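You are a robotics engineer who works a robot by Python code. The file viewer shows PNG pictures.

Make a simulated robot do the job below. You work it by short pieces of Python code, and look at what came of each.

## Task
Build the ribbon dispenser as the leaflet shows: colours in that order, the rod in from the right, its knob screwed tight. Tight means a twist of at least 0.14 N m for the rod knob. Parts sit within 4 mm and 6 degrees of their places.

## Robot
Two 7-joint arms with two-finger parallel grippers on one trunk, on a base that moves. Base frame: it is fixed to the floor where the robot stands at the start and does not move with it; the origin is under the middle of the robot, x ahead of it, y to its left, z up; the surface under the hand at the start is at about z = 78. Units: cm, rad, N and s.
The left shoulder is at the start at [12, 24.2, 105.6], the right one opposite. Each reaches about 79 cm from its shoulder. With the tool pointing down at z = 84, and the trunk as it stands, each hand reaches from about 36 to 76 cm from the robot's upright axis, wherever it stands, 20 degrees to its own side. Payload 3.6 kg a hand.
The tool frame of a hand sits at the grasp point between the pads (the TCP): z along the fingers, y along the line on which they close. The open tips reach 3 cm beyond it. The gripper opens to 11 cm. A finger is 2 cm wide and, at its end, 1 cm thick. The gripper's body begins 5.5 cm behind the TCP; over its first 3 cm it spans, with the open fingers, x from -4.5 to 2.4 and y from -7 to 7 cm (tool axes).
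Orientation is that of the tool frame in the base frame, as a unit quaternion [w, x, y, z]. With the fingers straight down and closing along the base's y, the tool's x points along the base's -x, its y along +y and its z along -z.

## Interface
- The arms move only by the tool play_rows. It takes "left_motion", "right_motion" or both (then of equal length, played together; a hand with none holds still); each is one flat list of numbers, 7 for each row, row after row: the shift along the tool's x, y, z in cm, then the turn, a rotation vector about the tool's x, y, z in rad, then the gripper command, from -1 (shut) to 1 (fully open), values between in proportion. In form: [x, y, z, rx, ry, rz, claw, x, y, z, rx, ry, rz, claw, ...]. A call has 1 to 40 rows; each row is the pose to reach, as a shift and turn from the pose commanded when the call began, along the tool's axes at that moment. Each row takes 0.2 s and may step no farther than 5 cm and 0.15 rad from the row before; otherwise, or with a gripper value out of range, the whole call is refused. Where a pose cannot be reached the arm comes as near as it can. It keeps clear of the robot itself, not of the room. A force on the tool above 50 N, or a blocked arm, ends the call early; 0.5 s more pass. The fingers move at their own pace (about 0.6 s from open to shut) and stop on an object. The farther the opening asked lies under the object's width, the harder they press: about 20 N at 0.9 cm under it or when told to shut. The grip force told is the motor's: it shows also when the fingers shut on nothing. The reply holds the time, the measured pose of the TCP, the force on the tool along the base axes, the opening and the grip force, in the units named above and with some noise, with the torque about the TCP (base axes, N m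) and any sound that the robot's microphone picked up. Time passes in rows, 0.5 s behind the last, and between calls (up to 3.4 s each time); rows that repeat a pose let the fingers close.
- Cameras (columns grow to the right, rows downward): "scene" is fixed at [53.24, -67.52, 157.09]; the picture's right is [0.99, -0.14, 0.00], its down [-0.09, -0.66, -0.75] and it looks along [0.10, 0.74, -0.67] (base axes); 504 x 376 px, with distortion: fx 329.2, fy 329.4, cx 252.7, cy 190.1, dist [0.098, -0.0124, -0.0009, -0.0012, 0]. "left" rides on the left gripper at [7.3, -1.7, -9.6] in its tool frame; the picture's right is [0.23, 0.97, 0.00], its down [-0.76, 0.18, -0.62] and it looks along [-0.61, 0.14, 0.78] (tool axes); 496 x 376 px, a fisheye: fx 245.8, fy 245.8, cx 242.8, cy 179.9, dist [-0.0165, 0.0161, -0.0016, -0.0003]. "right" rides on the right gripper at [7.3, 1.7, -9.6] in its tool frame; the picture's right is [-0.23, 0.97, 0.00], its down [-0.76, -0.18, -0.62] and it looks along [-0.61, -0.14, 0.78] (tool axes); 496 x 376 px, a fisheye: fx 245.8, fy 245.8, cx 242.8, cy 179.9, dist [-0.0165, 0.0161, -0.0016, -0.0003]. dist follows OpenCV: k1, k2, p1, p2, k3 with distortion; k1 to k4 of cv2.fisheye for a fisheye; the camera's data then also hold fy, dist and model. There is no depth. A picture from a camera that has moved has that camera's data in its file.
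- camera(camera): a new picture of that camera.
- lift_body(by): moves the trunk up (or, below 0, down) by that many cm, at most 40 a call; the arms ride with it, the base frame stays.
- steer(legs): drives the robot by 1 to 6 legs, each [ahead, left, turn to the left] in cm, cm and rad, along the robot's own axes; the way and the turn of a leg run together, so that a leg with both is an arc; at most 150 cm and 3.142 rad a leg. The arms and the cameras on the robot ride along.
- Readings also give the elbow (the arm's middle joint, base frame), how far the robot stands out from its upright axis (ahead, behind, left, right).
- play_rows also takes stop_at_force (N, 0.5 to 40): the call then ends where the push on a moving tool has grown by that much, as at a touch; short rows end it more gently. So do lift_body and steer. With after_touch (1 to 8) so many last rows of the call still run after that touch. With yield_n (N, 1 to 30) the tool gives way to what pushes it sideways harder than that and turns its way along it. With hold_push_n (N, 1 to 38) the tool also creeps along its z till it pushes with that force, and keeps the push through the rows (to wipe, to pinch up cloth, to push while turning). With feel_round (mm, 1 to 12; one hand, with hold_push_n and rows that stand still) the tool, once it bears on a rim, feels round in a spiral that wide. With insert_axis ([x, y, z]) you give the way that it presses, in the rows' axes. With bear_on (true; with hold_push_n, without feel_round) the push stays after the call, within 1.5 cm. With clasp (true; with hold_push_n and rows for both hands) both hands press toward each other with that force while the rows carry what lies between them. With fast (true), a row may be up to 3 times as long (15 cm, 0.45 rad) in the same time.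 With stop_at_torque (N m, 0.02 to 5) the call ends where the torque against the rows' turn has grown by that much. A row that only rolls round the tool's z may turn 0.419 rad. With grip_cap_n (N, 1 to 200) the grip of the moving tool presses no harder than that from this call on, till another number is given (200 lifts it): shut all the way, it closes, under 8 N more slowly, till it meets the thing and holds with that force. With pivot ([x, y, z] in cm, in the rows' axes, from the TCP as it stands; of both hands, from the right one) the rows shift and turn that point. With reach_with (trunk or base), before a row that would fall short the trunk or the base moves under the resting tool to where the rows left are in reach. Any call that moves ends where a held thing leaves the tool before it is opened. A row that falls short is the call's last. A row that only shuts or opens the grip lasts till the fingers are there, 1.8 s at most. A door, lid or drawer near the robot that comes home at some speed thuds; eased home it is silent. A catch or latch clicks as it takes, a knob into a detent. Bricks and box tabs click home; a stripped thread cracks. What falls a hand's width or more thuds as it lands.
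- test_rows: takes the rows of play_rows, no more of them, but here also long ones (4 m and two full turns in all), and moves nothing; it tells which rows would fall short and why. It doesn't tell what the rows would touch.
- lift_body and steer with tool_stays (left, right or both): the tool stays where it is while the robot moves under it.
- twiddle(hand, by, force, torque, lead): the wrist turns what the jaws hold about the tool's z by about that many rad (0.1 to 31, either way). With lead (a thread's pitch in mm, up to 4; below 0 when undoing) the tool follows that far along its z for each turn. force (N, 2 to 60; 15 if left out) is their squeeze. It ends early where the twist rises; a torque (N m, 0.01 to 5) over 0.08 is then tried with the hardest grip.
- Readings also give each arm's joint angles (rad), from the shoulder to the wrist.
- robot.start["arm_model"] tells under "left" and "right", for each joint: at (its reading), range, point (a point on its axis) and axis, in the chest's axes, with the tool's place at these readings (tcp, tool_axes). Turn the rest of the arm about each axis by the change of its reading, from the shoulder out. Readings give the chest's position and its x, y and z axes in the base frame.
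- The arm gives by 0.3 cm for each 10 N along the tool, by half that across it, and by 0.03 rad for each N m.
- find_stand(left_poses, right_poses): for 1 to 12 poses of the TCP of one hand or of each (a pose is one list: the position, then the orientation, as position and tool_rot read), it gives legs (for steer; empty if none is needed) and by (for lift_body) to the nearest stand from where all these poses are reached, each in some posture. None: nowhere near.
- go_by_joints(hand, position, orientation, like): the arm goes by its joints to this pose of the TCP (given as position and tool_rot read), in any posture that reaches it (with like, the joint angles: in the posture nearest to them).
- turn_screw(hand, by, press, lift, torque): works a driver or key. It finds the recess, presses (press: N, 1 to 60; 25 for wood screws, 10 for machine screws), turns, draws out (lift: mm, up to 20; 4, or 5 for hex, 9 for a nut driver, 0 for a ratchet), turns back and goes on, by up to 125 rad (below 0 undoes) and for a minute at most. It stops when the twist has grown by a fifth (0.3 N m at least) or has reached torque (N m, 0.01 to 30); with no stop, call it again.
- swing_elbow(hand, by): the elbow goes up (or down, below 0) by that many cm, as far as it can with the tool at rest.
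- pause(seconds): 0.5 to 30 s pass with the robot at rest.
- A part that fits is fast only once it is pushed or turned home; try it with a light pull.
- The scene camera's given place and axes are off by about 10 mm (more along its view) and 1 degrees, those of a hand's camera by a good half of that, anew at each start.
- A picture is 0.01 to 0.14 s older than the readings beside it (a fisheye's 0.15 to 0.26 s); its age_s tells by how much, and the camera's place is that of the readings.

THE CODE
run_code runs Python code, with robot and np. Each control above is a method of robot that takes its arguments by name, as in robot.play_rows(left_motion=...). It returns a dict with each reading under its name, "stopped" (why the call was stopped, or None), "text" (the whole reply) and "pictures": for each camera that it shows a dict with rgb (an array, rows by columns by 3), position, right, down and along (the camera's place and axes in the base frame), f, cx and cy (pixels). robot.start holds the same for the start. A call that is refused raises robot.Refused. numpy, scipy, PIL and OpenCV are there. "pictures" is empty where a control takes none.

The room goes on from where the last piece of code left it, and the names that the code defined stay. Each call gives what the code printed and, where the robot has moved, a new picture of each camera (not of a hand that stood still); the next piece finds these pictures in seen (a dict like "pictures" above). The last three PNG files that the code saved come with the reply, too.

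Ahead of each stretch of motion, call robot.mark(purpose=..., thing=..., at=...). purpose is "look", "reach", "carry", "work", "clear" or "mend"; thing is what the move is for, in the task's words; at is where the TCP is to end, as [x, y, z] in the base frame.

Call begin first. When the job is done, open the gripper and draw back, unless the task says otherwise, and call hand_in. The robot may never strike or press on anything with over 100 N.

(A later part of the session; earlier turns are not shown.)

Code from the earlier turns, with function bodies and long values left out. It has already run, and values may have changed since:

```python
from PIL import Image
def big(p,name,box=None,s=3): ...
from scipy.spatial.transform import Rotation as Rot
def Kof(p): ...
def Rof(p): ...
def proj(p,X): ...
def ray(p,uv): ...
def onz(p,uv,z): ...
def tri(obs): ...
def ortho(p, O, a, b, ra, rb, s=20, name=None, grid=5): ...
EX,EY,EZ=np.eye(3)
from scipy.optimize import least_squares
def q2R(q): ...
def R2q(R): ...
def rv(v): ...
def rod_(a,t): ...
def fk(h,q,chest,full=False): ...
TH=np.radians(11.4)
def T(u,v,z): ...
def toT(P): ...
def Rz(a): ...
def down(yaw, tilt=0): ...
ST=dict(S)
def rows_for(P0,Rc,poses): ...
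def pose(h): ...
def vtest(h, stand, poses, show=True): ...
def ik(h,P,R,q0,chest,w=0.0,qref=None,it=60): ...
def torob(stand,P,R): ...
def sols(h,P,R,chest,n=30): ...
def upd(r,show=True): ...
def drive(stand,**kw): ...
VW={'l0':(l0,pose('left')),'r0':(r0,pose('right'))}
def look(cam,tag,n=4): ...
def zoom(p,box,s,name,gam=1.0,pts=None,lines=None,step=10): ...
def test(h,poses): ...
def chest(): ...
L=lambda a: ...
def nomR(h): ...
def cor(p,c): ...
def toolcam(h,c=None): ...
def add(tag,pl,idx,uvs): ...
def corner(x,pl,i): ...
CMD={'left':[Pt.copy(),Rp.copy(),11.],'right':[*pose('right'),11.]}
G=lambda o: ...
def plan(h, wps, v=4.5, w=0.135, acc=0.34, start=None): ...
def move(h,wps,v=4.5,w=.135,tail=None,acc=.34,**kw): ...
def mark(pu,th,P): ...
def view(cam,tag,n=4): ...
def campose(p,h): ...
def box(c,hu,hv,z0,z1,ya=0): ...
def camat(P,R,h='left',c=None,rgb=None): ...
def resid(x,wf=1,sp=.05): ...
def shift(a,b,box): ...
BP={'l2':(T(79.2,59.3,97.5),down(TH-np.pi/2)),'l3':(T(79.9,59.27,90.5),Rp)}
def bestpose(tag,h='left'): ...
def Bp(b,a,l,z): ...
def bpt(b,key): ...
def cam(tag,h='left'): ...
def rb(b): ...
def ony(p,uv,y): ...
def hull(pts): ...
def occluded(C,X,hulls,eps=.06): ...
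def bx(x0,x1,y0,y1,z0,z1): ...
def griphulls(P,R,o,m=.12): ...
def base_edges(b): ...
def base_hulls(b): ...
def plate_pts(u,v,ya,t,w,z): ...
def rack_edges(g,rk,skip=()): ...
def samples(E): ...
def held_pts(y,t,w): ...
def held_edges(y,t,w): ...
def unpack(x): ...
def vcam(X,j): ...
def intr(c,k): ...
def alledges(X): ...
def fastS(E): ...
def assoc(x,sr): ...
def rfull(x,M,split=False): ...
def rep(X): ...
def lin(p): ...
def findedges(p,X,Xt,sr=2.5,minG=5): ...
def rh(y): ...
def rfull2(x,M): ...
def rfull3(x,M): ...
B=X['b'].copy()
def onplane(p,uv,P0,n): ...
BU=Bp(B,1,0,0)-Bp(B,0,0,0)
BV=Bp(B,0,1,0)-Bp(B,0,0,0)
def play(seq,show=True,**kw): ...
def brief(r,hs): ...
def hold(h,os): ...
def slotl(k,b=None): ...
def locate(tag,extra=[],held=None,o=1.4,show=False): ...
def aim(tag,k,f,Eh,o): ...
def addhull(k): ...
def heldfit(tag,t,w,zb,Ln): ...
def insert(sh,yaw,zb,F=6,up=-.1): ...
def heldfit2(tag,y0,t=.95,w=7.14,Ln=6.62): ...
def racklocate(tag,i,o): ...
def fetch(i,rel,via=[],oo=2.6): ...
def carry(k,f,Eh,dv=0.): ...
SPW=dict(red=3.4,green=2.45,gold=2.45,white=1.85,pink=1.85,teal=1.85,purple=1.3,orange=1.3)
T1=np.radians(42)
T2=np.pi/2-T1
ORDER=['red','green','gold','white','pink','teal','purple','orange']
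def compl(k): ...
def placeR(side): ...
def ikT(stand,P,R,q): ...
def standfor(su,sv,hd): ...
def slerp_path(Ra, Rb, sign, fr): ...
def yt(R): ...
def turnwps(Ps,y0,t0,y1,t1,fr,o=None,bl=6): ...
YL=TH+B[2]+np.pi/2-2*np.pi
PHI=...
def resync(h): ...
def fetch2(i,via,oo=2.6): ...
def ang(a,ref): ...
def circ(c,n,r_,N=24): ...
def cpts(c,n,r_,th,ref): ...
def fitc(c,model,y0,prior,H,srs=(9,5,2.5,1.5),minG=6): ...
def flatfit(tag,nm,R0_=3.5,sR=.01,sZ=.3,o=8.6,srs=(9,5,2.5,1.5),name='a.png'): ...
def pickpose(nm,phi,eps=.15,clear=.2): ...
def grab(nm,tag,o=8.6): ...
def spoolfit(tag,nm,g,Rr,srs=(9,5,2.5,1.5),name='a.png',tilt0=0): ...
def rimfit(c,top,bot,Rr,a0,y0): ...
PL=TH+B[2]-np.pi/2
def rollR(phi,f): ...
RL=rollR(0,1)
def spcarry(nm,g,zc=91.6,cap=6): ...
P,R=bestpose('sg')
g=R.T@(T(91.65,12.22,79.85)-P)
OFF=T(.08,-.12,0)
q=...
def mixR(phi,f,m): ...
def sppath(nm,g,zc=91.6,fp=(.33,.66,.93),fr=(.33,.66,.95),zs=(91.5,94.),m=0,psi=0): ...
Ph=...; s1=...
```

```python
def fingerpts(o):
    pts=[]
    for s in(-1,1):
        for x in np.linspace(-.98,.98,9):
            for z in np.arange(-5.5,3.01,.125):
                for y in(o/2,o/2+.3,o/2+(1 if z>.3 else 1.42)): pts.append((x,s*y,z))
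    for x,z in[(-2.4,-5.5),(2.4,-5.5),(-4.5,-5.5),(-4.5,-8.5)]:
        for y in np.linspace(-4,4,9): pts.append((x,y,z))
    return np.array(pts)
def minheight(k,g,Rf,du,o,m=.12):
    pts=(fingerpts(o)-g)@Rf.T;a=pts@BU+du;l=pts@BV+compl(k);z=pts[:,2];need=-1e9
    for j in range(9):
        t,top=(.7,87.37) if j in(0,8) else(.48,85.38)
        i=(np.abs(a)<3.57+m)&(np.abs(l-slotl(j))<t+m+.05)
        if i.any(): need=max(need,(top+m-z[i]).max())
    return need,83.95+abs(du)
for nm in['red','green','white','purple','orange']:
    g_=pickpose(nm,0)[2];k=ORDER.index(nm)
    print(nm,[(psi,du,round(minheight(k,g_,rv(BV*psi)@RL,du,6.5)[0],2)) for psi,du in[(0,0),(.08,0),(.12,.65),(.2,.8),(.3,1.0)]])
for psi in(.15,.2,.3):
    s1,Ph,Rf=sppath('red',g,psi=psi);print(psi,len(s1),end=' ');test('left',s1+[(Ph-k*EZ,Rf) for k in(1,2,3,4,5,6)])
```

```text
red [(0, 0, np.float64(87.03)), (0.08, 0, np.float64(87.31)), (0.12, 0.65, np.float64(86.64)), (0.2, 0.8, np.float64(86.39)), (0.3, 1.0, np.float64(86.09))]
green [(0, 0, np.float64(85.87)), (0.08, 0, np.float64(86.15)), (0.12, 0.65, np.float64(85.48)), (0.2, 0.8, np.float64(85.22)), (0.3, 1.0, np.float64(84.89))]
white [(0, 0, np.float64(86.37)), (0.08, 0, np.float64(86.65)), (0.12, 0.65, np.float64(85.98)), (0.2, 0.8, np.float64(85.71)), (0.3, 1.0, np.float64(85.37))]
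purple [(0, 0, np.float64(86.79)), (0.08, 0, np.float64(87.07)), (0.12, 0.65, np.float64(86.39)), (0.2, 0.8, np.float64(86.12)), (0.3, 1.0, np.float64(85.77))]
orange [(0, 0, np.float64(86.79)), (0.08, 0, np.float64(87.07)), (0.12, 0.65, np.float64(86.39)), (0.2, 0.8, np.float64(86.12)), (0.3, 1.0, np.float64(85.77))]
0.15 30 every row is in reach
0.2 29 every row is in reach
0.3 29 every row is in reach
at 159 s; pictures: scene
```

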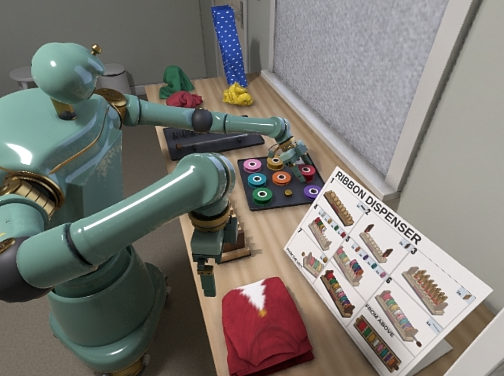

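```python
PSI=.25;DU=1.0;RF=rv(BV*PSI)@RL
def spcarry(nm,g,zc=91.6,cap=6):
    k=ORDER.index(nm);P,R,_=CMD['left'];phi=PHI[nm];Ph=Bp(B,DU,compl(k),zc)+OFF-RF@g
    P1=P+6*EZ;mid=[P1+(Ph-P1)*f for f in(.33,.66,.93)]
    for m_,z in zip(mid,(91.5,94,max(Ph[2]+.6,93.6))): m_[2]=z
    wps=[(P1,R,0,3)]+[(m_,rv(BV*PSI*f)@rollR(phi,f),0,8) for m_,f in zip(mid,(.33,.66,.95))]+[(Ph,RF,0)]
    s1=plan('left',wps,v=3.5,w=.145,acc=.25);s1=s1+[s1[-1]];rr=test('left',s1+[(Ph-5.5*EZ,RF)]);print(len(s1))
    if 'every' not in rr['text']: raise Exception('reach')
    mark('carry',nm+' spool',Ph-5.3*EZ);r=play({'left':s1},grip_cap_n=cap)
    look('left','sh');BP['sh']=tuple(CMD['left'][:2])
spcarry('red',g)
def plate_edges():
    E=[];H=[]
    for j in range(9):
        t,top=(.685,87.37) if j in(0,8) else(.475,85.38);l=slotl(j)
        for a0_,a1_ in([(-3.57,3.57)] if j in(0,8) else[(-3.57,-.785),(.785,3.57)]):
            E+=[(Bp(B,a0_,l+s*t,top),Bp(B,a1_,l+s*t,top),4,j) for s in(1,-1)]+[(Bp(B,a,l-t,top),Bp(B,a,l+t,top),2,j) for a in(a0_,a1_)]
            H.append(hull([Bp(B,*p) for p in bx(a0_,a1_,l-t,l+t,79,top)]))
        H.append(hull([Bp(B,*p) for p in bx(-3.57,3.57,l-t,l+t,79,83)]))
    return E,H
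PE,PH=plate_edges()
zoom(cam('sh'),(100,0,420,260),4.5,'a.png',.9,lines=[e[:2] for e in PE]);print(ST['left_elbow'])
```

```text
every row is in reach
30
t 165.6 stopped: 
   left T [55.79 12.4  93.12] F [-0.14 -0.18  0.1 ] M [-0.04  0.03 -0.01] open 6.57 7.3 q [ 1.03  0.86 -0.57  2.19  2.06 -1.53 -2.73]
[40.66, 60.12, 91.74]
at 166 s; pictures: scene, left, a.png
```

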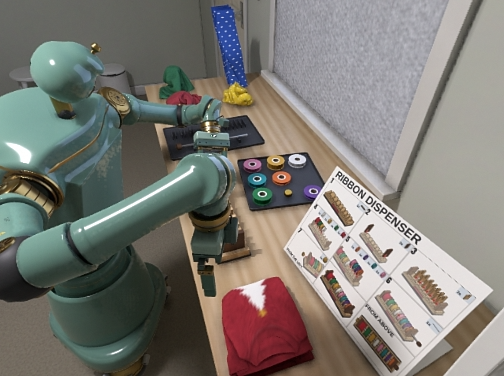

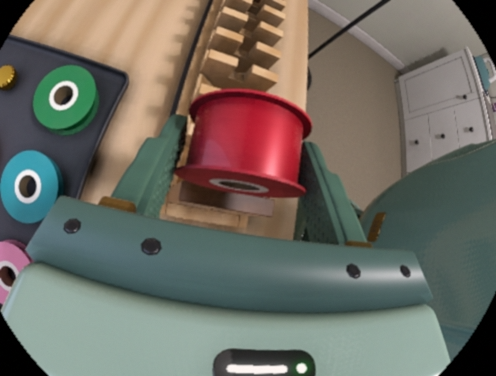

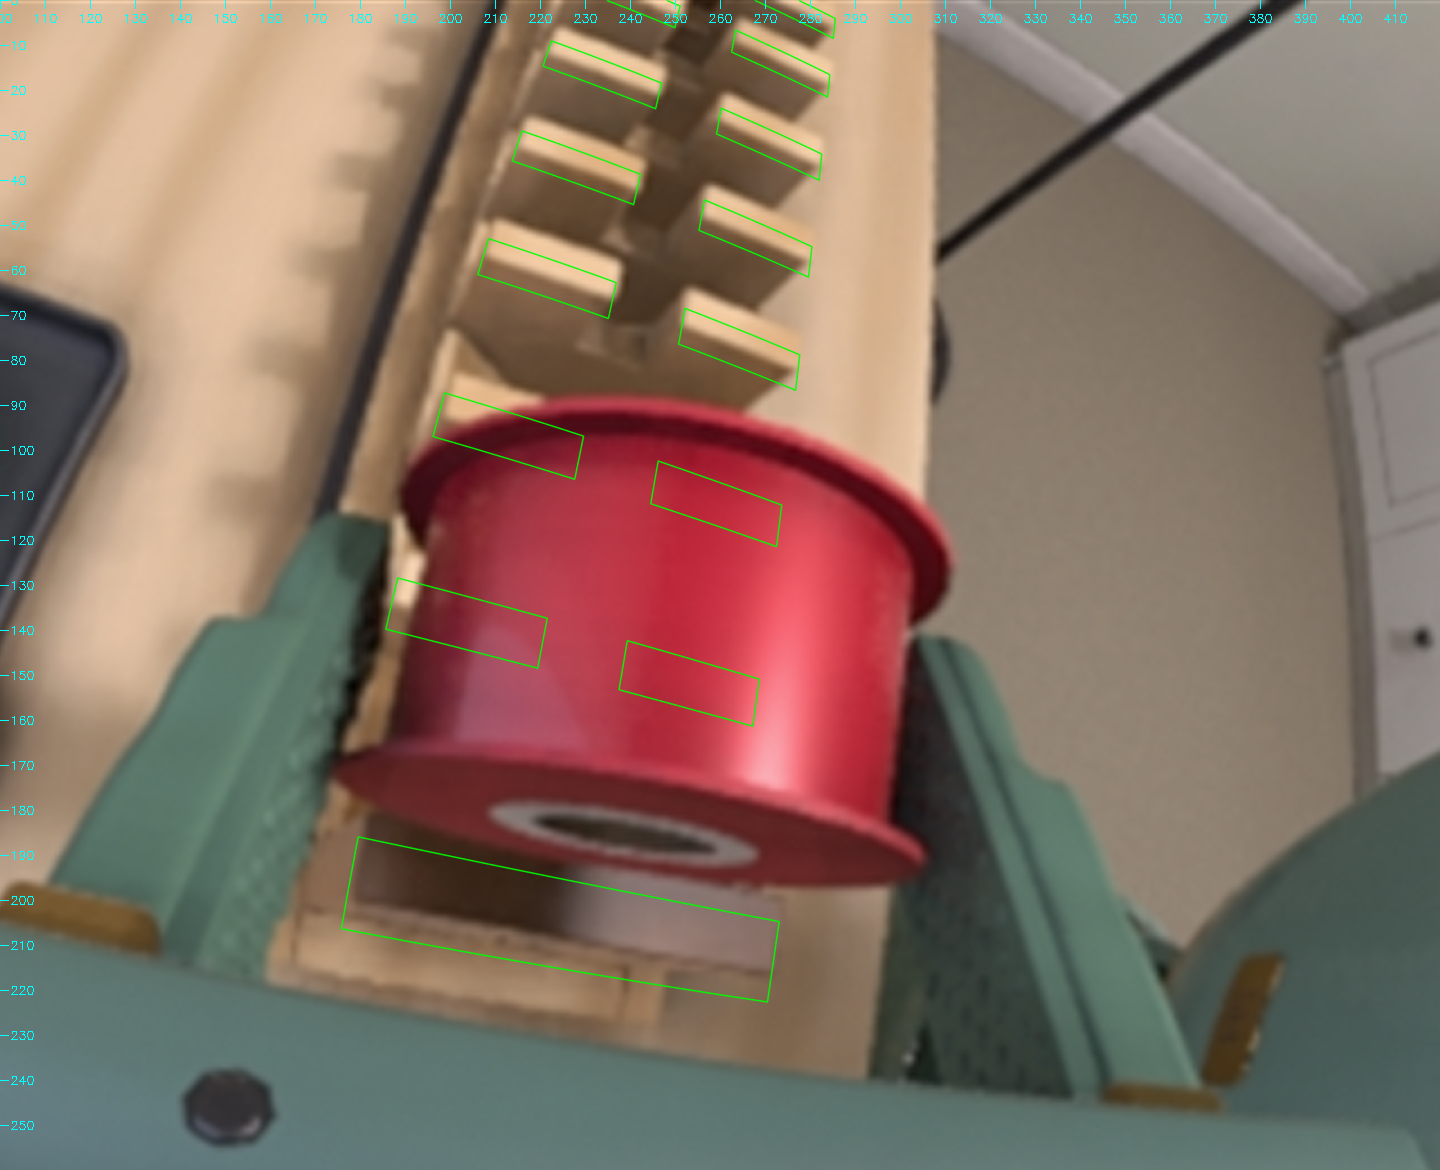

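```python
A0=down(0,T1).T@EZ
def sprims(y,Ry,Rr,th1,th2):
    a=rv([0,y[4],y[5]])@A0;e1=np.cross(EY,a);e1*=np.sign(e1[0]);e2=np.cross(a,e1);out=[];D=[]
    for s,th in((1,th1),(-1,th2)):
        out.append(y[:3]+s*a*y[3]/2+Rr*np.cos(th)[:,None]*e1*np.sign(-e1[2])+Ry*np.sin(th)[:,None]*e2);D.append(.02*(-Rr*np.sin(th)[:,None]*e1*np.sign(-e1[2])+Ry*np.cos(th)[:,None]*e2))
    return np.concatenate(out),np.concatenate(D),a
def spoolfit(tag,nm,g,Rr=3.6,srs=(5,2.5,1.5),w0=None,tilt0=0):
    c=toolcam('left');c['rgb']=VW[tag][0]['rgb'];o=ST['left_opening'];w0=w0 or SPW[nm]
    th1=np.r_[np.linspace(-1.5,1.5,30),np.linspace(1.75,4.55,24)];th2=np.linspace(-1.6,1.6,36)
    y,n,e=fitc(c,lambda y:sprims(y,y[6],Rr,th1,th2)[:2],[*g,w0,tilt0,0,o/2+.15],lambda y:[y[1]/.1*.5,(y[3]-w0)/.2*.5,y[4]/.1*.5,y[5]/.02*.5,(y[6]-o/2-.1)/.1*.5],griphulls(np.zeros(3),np.eye(3),o+.5),srs)
    a=sprims(y,y[6],Rr,th1,th2)[2];print('in hand',y[:3],'w %.2f tilt %.3f %.3f Ry %.2f'%tuple(y[3:]),n,round(e,2))
    th=np.linspace(0,2*np.pi,49);Xs=sprims(y,y[6],Rr,th,th)[0]
    return y,a,[Xs[:49],Xs[49:]]
def platelocate(tag,extra,d0=None):
    P,R=bestpose(tag);rgb=VW[tag][0]['rgb'];Xs,D,I=fastS(PE);H=PH+extra;best=[]
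    vis=~occluded(camat(P,R)['position'],Xs,H+griphulls(P,R,6.5))
    for dv in np.arange(-.7,.71,.1):
        for du in(-.3,-.15,0,.15,.3):
            ok,uv,n,g_,pol=findedges(camat(P+T(du,dv,0),R,'left',None,rgb),Xs[vis],(Xs+D)[vis],1);best.append(((np.minimum(g_,25)*ok).sum(),du,dv))
    d=np.r_[T(*max(best)[1:],0),0,0,0]
    for sr in[2.5,1.5]:
        c=camat(P+d[:3],rv(d[3:])@R,'left',None,rgb);ok,uv,n,g_,pol=findedges(c,Xs,Xs+D,sr);ok&=vis
        s=least_squares(lambda d:np.r_[((proj(camat(P+d[:3],rv(d[3:])@R),Xs[ok])-uv[ok])*n[ok]).sum(1),d/[.3,.3,.1,.002,.002,.003]*.5],d,loss='soft_l1',f_scale=.4,x_scale='jac');d=s.x
    print('plates',ok.sum(),round(float(np.median(np.abs(s.fun))*1.48),2),'d',toT(d[:3]),d[3:]*1000)
    return P+d[:3],rv(d[3:])@R
SPH=[]
def spaim(tag,nm,g,**kw):
    k=ORDER.index(nm);y,a,rims=spoolfit(tag,nm,g,**kw);P,R=bestpose(tag)
    P,R=platelocate(tag,SPH+[hull(P+(np.concatenate(rims)-y[:3])@R.T*1.05+R@y[:3])])
    C=P+R@y[:3];aw=R@a;sh=Bp(B,DU,compl(k),C[2])-C
    print('centre',toT(C),'shift',toT(sh),'axis err u %.3f z %.3f'%(aw@BU,aw[2]))
    zoom(camat(P,R,'left',None,VW[tag][0]['rgb']),(130,0,390,260),5,'a.png',.8,lines=[e[:2] for e in PE]+[P+q@R.T for q in rims])
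    return sh,C,aw,y
for Rr in(3.35,3.6): sh,C,aw,y=spaim('sh','red',g,Rr=Rr)
```

```text
in hand [ 0.22 -0.    1.45] w 3.33 tilt 0.002 0.004 Ry 3.28 75 0.2
plates 95 0.25 d [ 0.05  0.44 -0.06] [ 0.55  0.96 -2.23]
centre [55.58 11.49 92.2 ] shift [-0.36 -0.57  0.  ] axis err u 0.007 z -0.001
in hand [-0.08  0.06  1.9 ] w 3.44 tilt 0.006 0.004 Ry 3.40 70 0.16
plates 95 0.25 d [ 0.05  0.44 -0.06] [ 0.55  0.96 -2.23]
centre [55.39 11.36 91.7 ] shift [-0.17 -0.44  0.  ] axis err u 0.006 z -0.006
at 166 s; pictures: a.png
```

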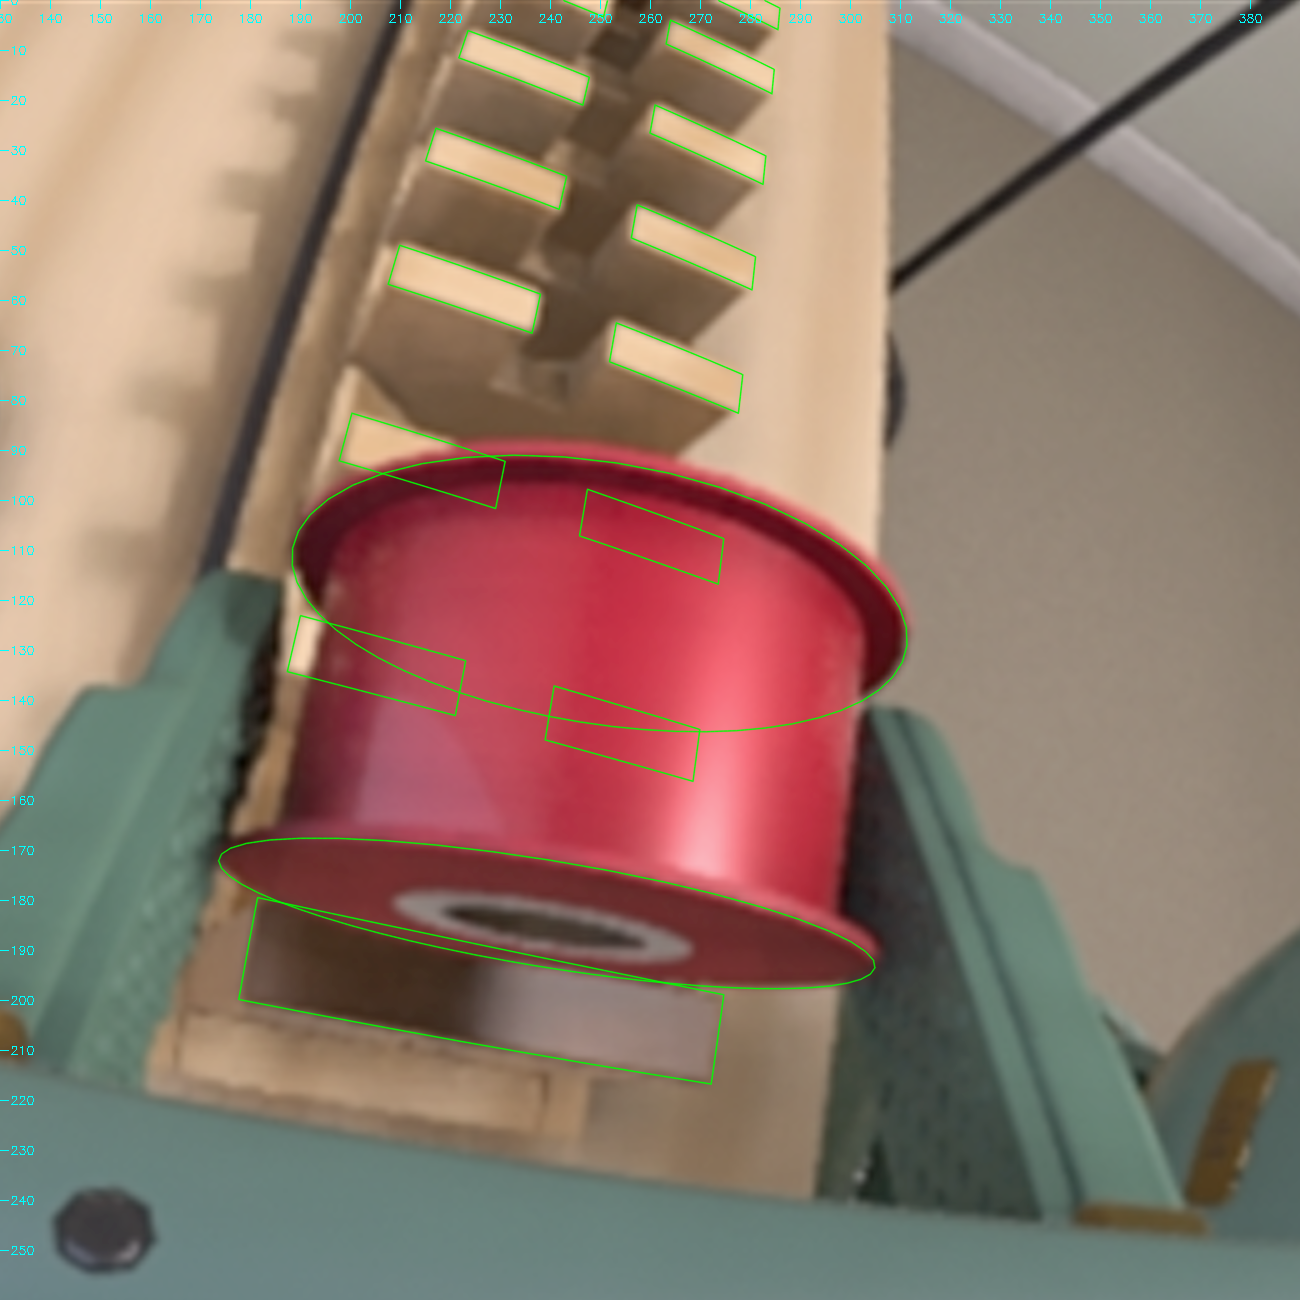

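```python
r=upd(robot.swing_elbow(hand='left',by=7),False);brief(r,['left']);print(r['left_elbow'])
P,R,_=CMD['left'];P1=P+T(-.25,-.44,-.35)
r=play({'left':[(P+.6*(P1-P),R,0),(P1,R,0),(P1,R,0)]});look('left','sh');BP['sh']=tuple(CMD['left'][:2])
sh,C,aw,y=spaim('sh','red',y[:3],Rr=3.5)
```

```text
t 166.7 stopped: 
   left T [55.78 12.4  93.13] F [ 0.47  0.82 -0.7 ] M [ 0.01 -0.02  0.02] open 6.57 6.7 q [ 1.38  1.06 -1.02  2.19  2.09 -1.17 -2.89]
[41.26, 63.43, 98.71]
t 167.4 stopped: 
   left T [55.42 11.97 92.74] F [ 0.37 -0.69 -0.8 ] M [ 0.04  0.01 -0.01] open 6.57 7.3 q [ 1.37  1.04 -1.02  2.2   2.06 -1.16 -2.87]
in hand [-0.   -0.05  1.81] w 3.44 tilt 0.004 0.008 Ry 3.48 73 0.27
plates 83 0.23 d [-0.09  0.45 -0.1 ] [ 1.59  0.84 -0.17]
centre [55.11 10.96 91.38] shift [ 0.11 -0.04  0.  ] axis err u 0.006 z -0.002
at 167 s; pictures: scene, left, a.png
```

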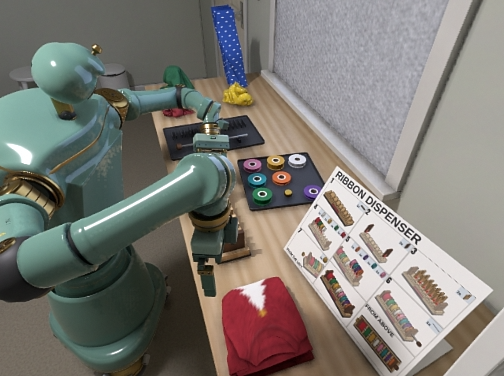

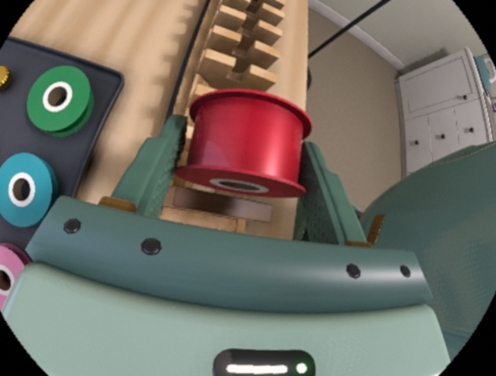

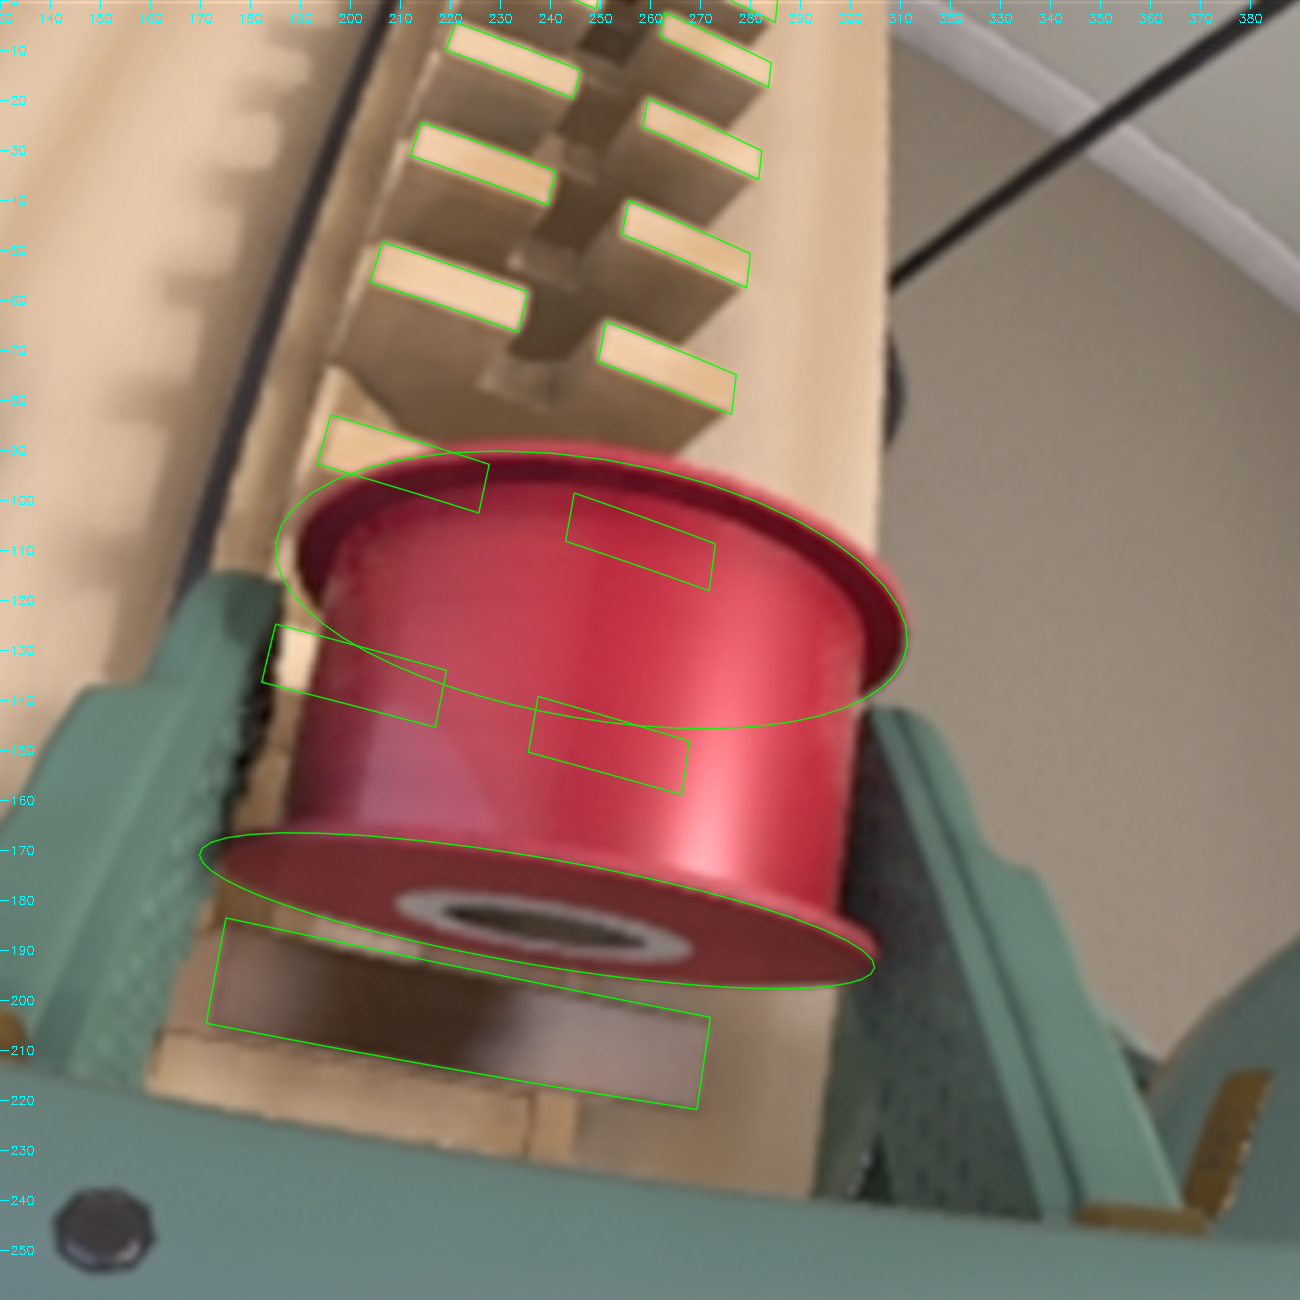

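```python
def splower(nm,sh,C,y,F=3.5):
    k=ORDER.index(nm);P,R,_=CMD['left'];zt=minheight(k,y[:3],R,DU,6.5)[0]+.08;P1=P+sh;P2=P1+(zt-C[2])*EZ;print('centre to',round(zt,2))
    s1=[(P1-.1*EZ,R,0)]+plan('left',[(P2,R,0)],v=.5,acc=.4,start=[P1-.1*EZ,R,0]);rr=test('left',s1)
    if 'every' not in rr['text']: raise Exception('reach')
    r=play({'left':s1},stop_at_force=F);print('centre at',round(C[2]+CMD['left'][0][2]-P[2],2),ST['left_elbow'])
    look('left','si');BP['si']=tuple(CMD['left'][:2]);zoom(VW['si'][0],(130,30,390,260),4,'b.png',.8);return r
r=splower('red',T(.08,0,0),C,y)
```

```text
centre to 86.53
every row is in reach
t 169.8 stopped: stopped in row 10 (left hand): the force on the tool changed by as much as was asked; the commanded pose now l
   left T [55.55 11.65 89.83] F [-0.1   0.02 -0.3 ] M [-0.03 -0.03  0.02] open 6.55 7.3 q [ 1.3   1.03 -1.03  2.18  1.99 -1.12 -2.92]
centre at 88.54 [40.87, 63.14, 97.49]
at 170 s; pictures: scene, left, b.png
```

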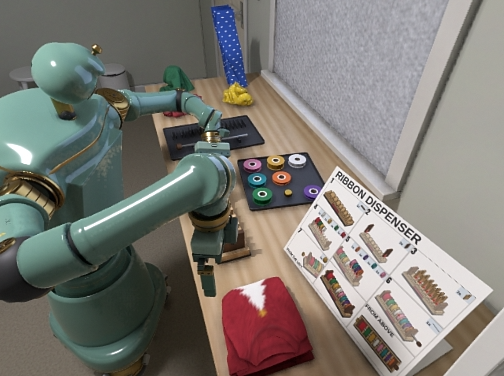

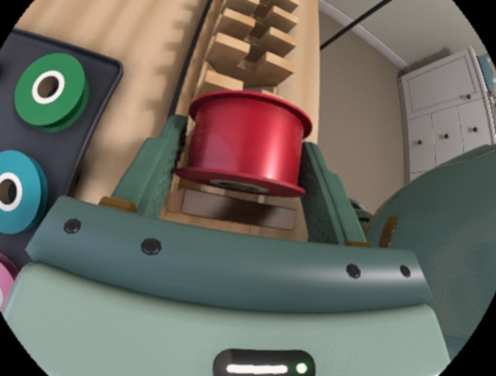

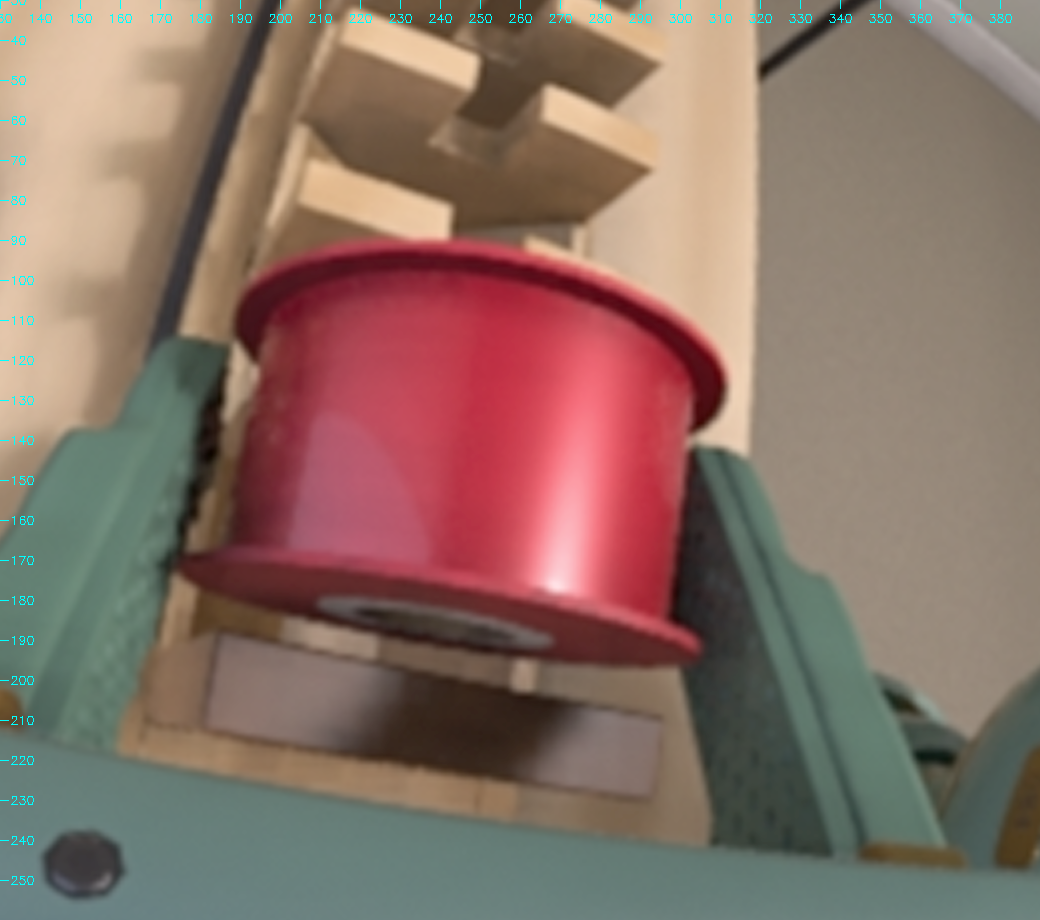

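```python
sh,C,aw,y=spaim('si','red',y[:3],Rr=3.5,tilt0=.04);print(toT(CMD['left'][0]),Rot.from_matrix(bestpose('si')[1]@RF.T).as_rotvec())
```

```text
in hand [0.03 0.05 1.74] w 3.43 tilt 0.037 -0.002 Ry 3.39 75 0.23
plates 67 0.27 d [ 0.03  0.31 -0.06] [ 2.44  0.87 -3.96]
centre [55.25 10.75 88.67] shift [-0.03  0.17  0.  ] axis err u -0.005 z -0.033
[55.56 11.76 89.84] [-0.  0. -0.]
at 170 s; pictures: a.png
```

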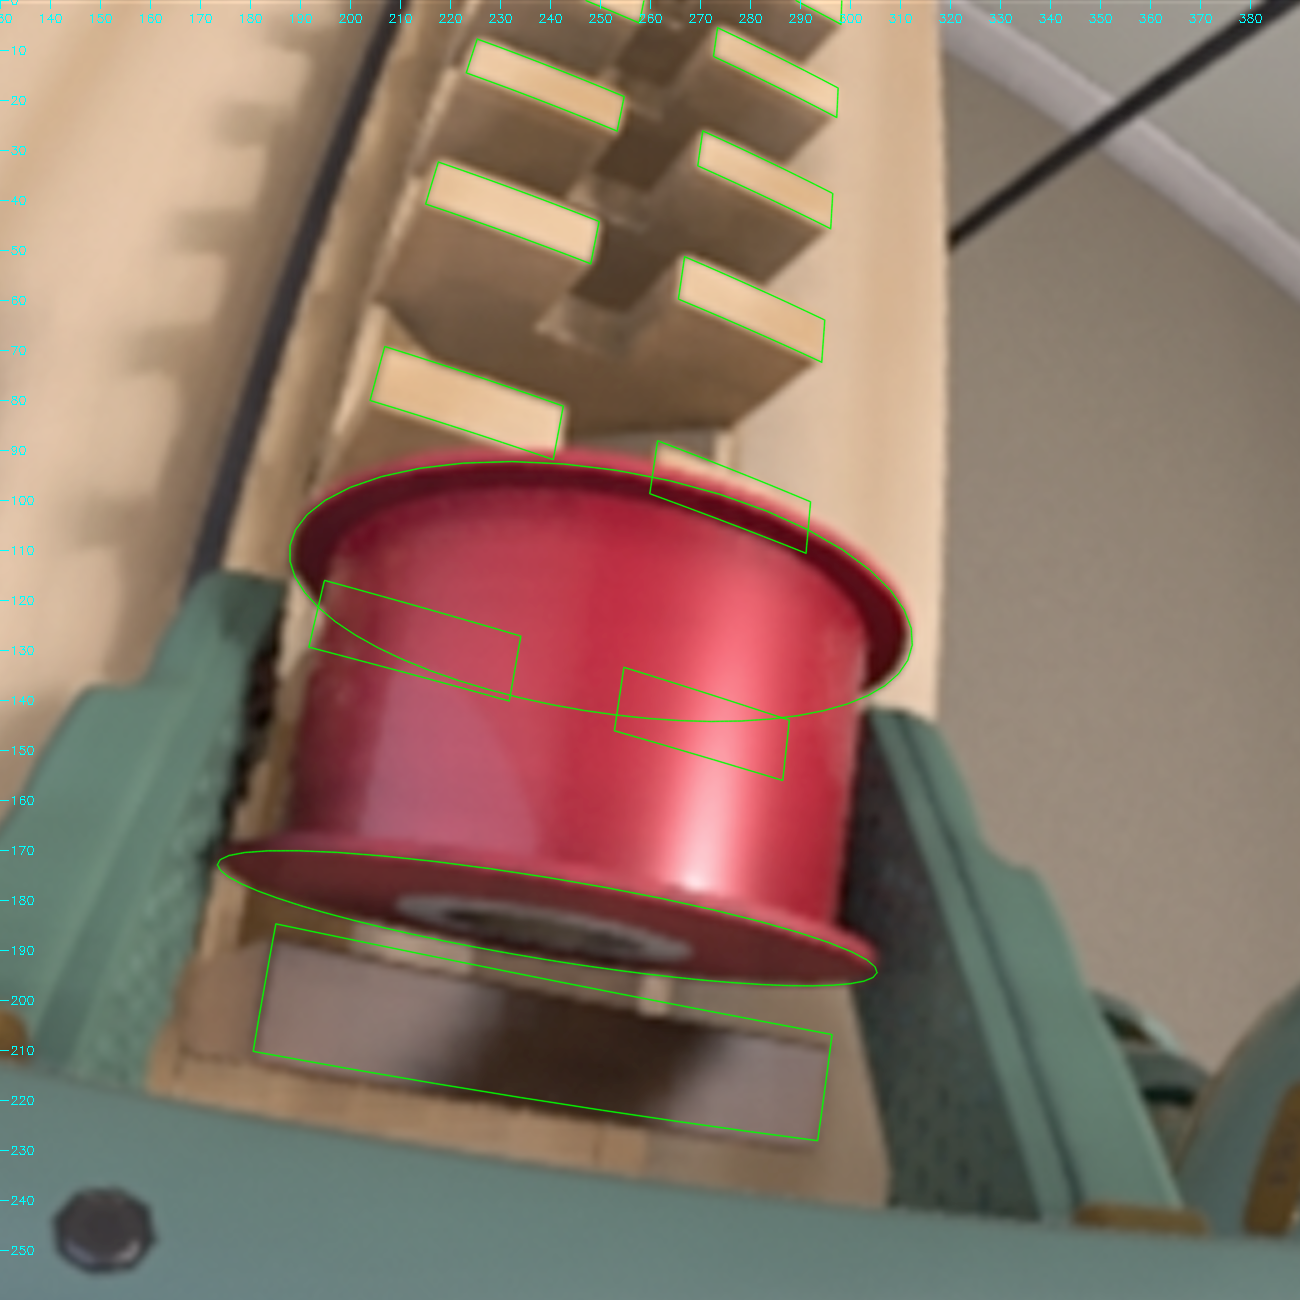

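```python
P,R,_=CMD['left'];P1=P+T(0,.3,.2);P2=P1+(86.5-C[2]-.2)*EZ
r=play({'left':[(P+.15*EZ,R,0),(P1,R,0)]+plan('left',[(P2,R,0)],v=.4,acc=.4,start=[P1,R,0])},stop_at_force=3.5)
look('left','si');BP['si']=tuple(CMD['left'][:2]);sh,C,aw,y=spaim('si','red',y[:3],Rr=3.5,tilt0=.04)
```

```text
t 172.3 stopped: 
   left T [55.61 12.06 87.6 ] F [ 0.69 -0.65  1.6 ] M [0.04 0.04 0.02] open 6.59 6.8 q [ 1.23  1.04 -1.03  2.17  1.95 -1.08 -2.98]
in hand [ 1.18 -0.36 -0.14] w 2.57 tilt 0.094 -0.025 Ry 2.87 67 0.47
plates 62 0.29 d [ 0.09  0.21 -0.12] [-0.33  4.62 -7.89]
centre [56.26 11.6  88.38] shift [-1.04 -0.68  0.  ] axis err u -0.031 z -0.086
at 172 s; pictures: scene, left, a.png
```

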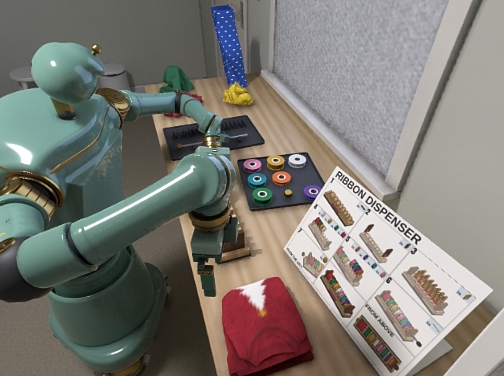

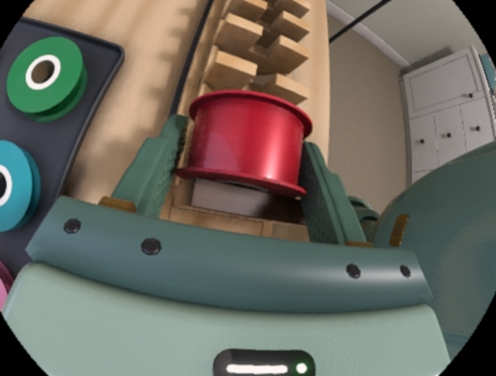

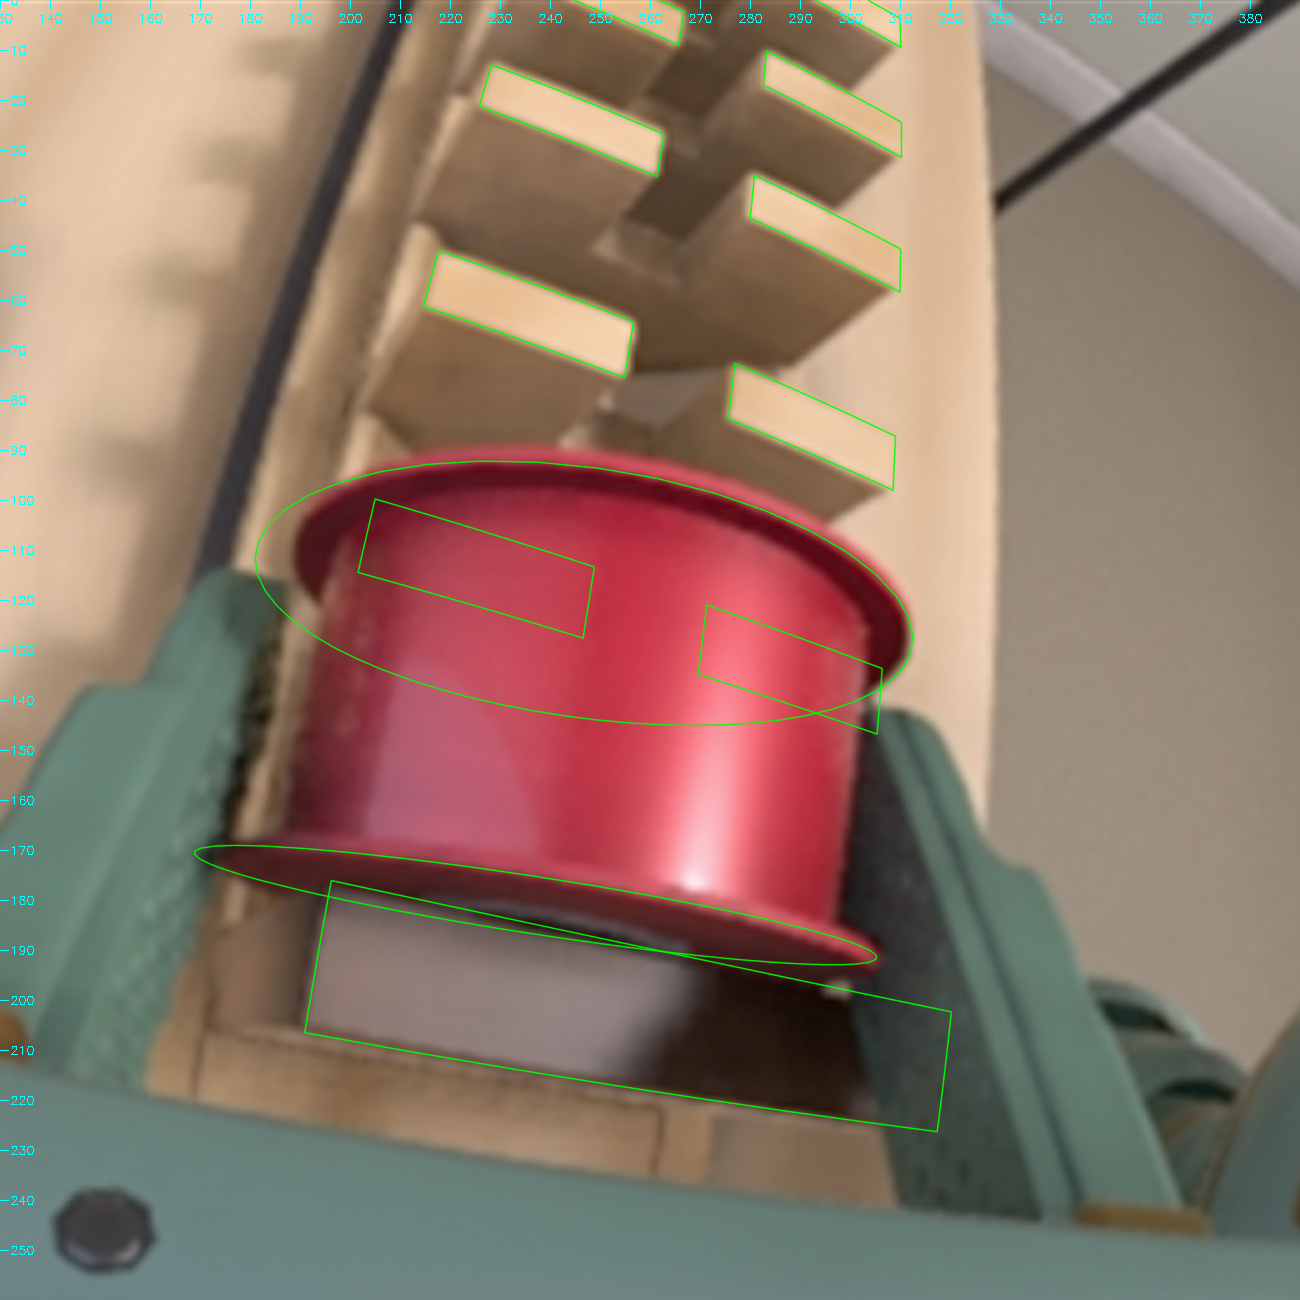

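```python
mark('clear','red spool',CMD['left'][0]+5*EZ)
P,R,_=CMD['left'];r=play({'left':hold('left',[8.2])+[(P+z*EZ,R,8.4) for z in(.5,1.6,3,4)]})
look('left','sr');BP['sr']=tuple(CMD['left'][:2]);zoom(VW['sr'][0],(130,30,390,260),5,'b.png',.8);print(r['text'][-200:])
```

```text
t 174.0 stopped: 
   left T [55.63 12.27 91.71] F [ 0.12 -0.43 -1.  ] M [0.01 0.02 0.03] open 8.39 0.1 q [ 1.33  1.04 -1.    2.19  2.04 -1.16 -2.9 ]
 y, heading: [3.4, 20.34, -0.204]
stands out: [61.9, 29.0, 57.1, 53.1]
chest position: [13.33, 18.13, 106.05]
chest axes: [[0.9397, -0.1932, -0.2822], [0.2014, 0.9795, 0.0], [0.2764, -0.0568, 0.9593]]
at 174 s; pictures: scene, left, b.png
```

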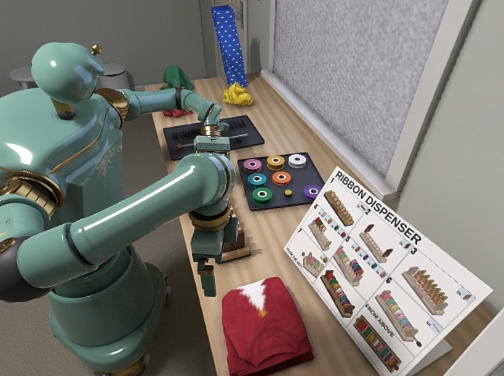

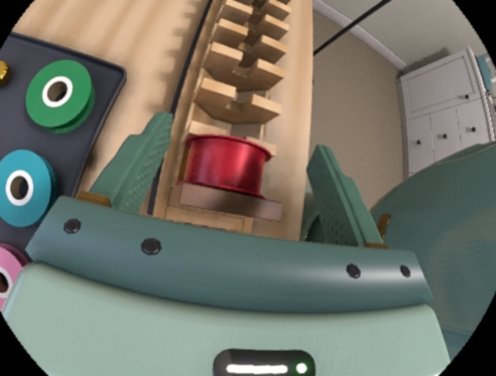

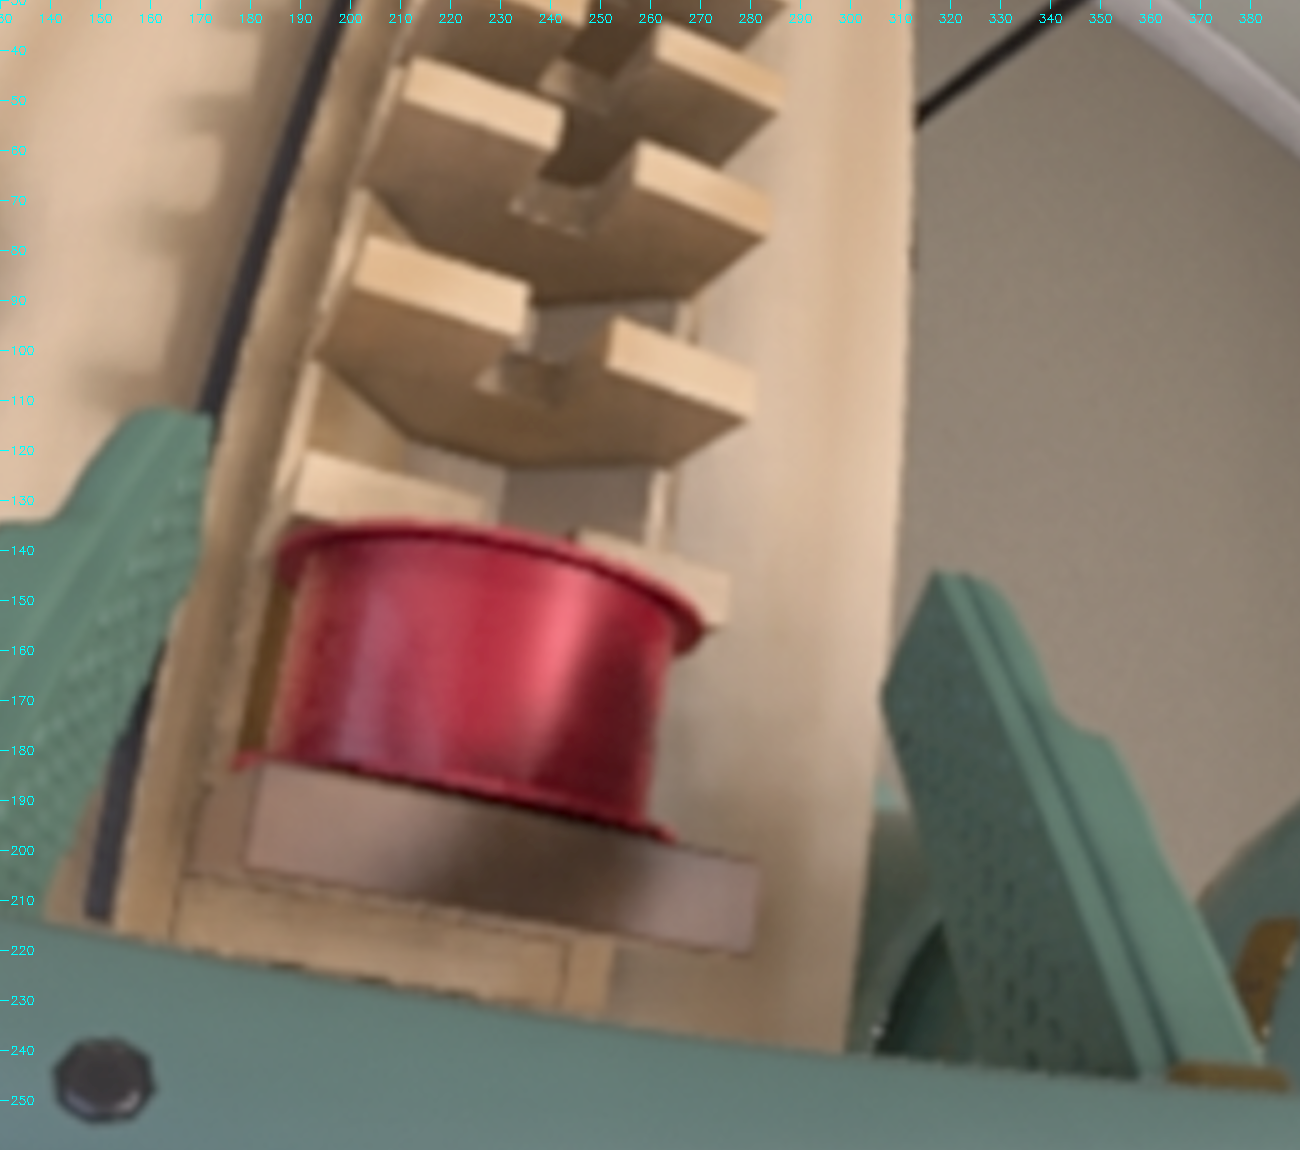

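```python
def sphull(k,w): return hull(circ(Bp(B,0,compl(k)+w/2+.1,83.95),BV,3.75,16)+circ(Bp(B,0,compl(k)-w/2-.1,83.95),BV,3.75,16))
SPH=[sphull(0,3.5)]
P,R=platelocate('sr',SPH);c=camat(P,R,'left',None,VW['sr'][0]['rgb'])
a=zoom(c,(160,110,300,230),5,None,.8,lines=[circ(Bp(B,0,compl(0)+s*1.7,83.95),BV,3.33,48) for s in(1,-1)])
b=zoom(c,(160,110,300,230),5,None,.8,lines=[circ(Bp(B,0,compl(0)+s*1.7,84.3),BV,3.6,48) for s in(1,-1)]);Image.fromarray(np.hstack([a,b])).save('b.png')
SPW['red']=3.55
for nm in('green','teal'): y=flatfit('sr',nm,3.6,1,.01,8.4,name='a.png' if nm=='green' else 'c.png')
```

```text
plates 108 0.28 d [ 0.1   0.34 -0.11] [ 3.89  7.19 -6.93]
green centre [72.2   4.95 78.15] w 0.01 R 3.898 88 0.07
teal centre [73.36 15.42 78.15] w 0.01 R 3.792 29 0.06
at 174 s; pictures: b.png, a.png, c.png
```

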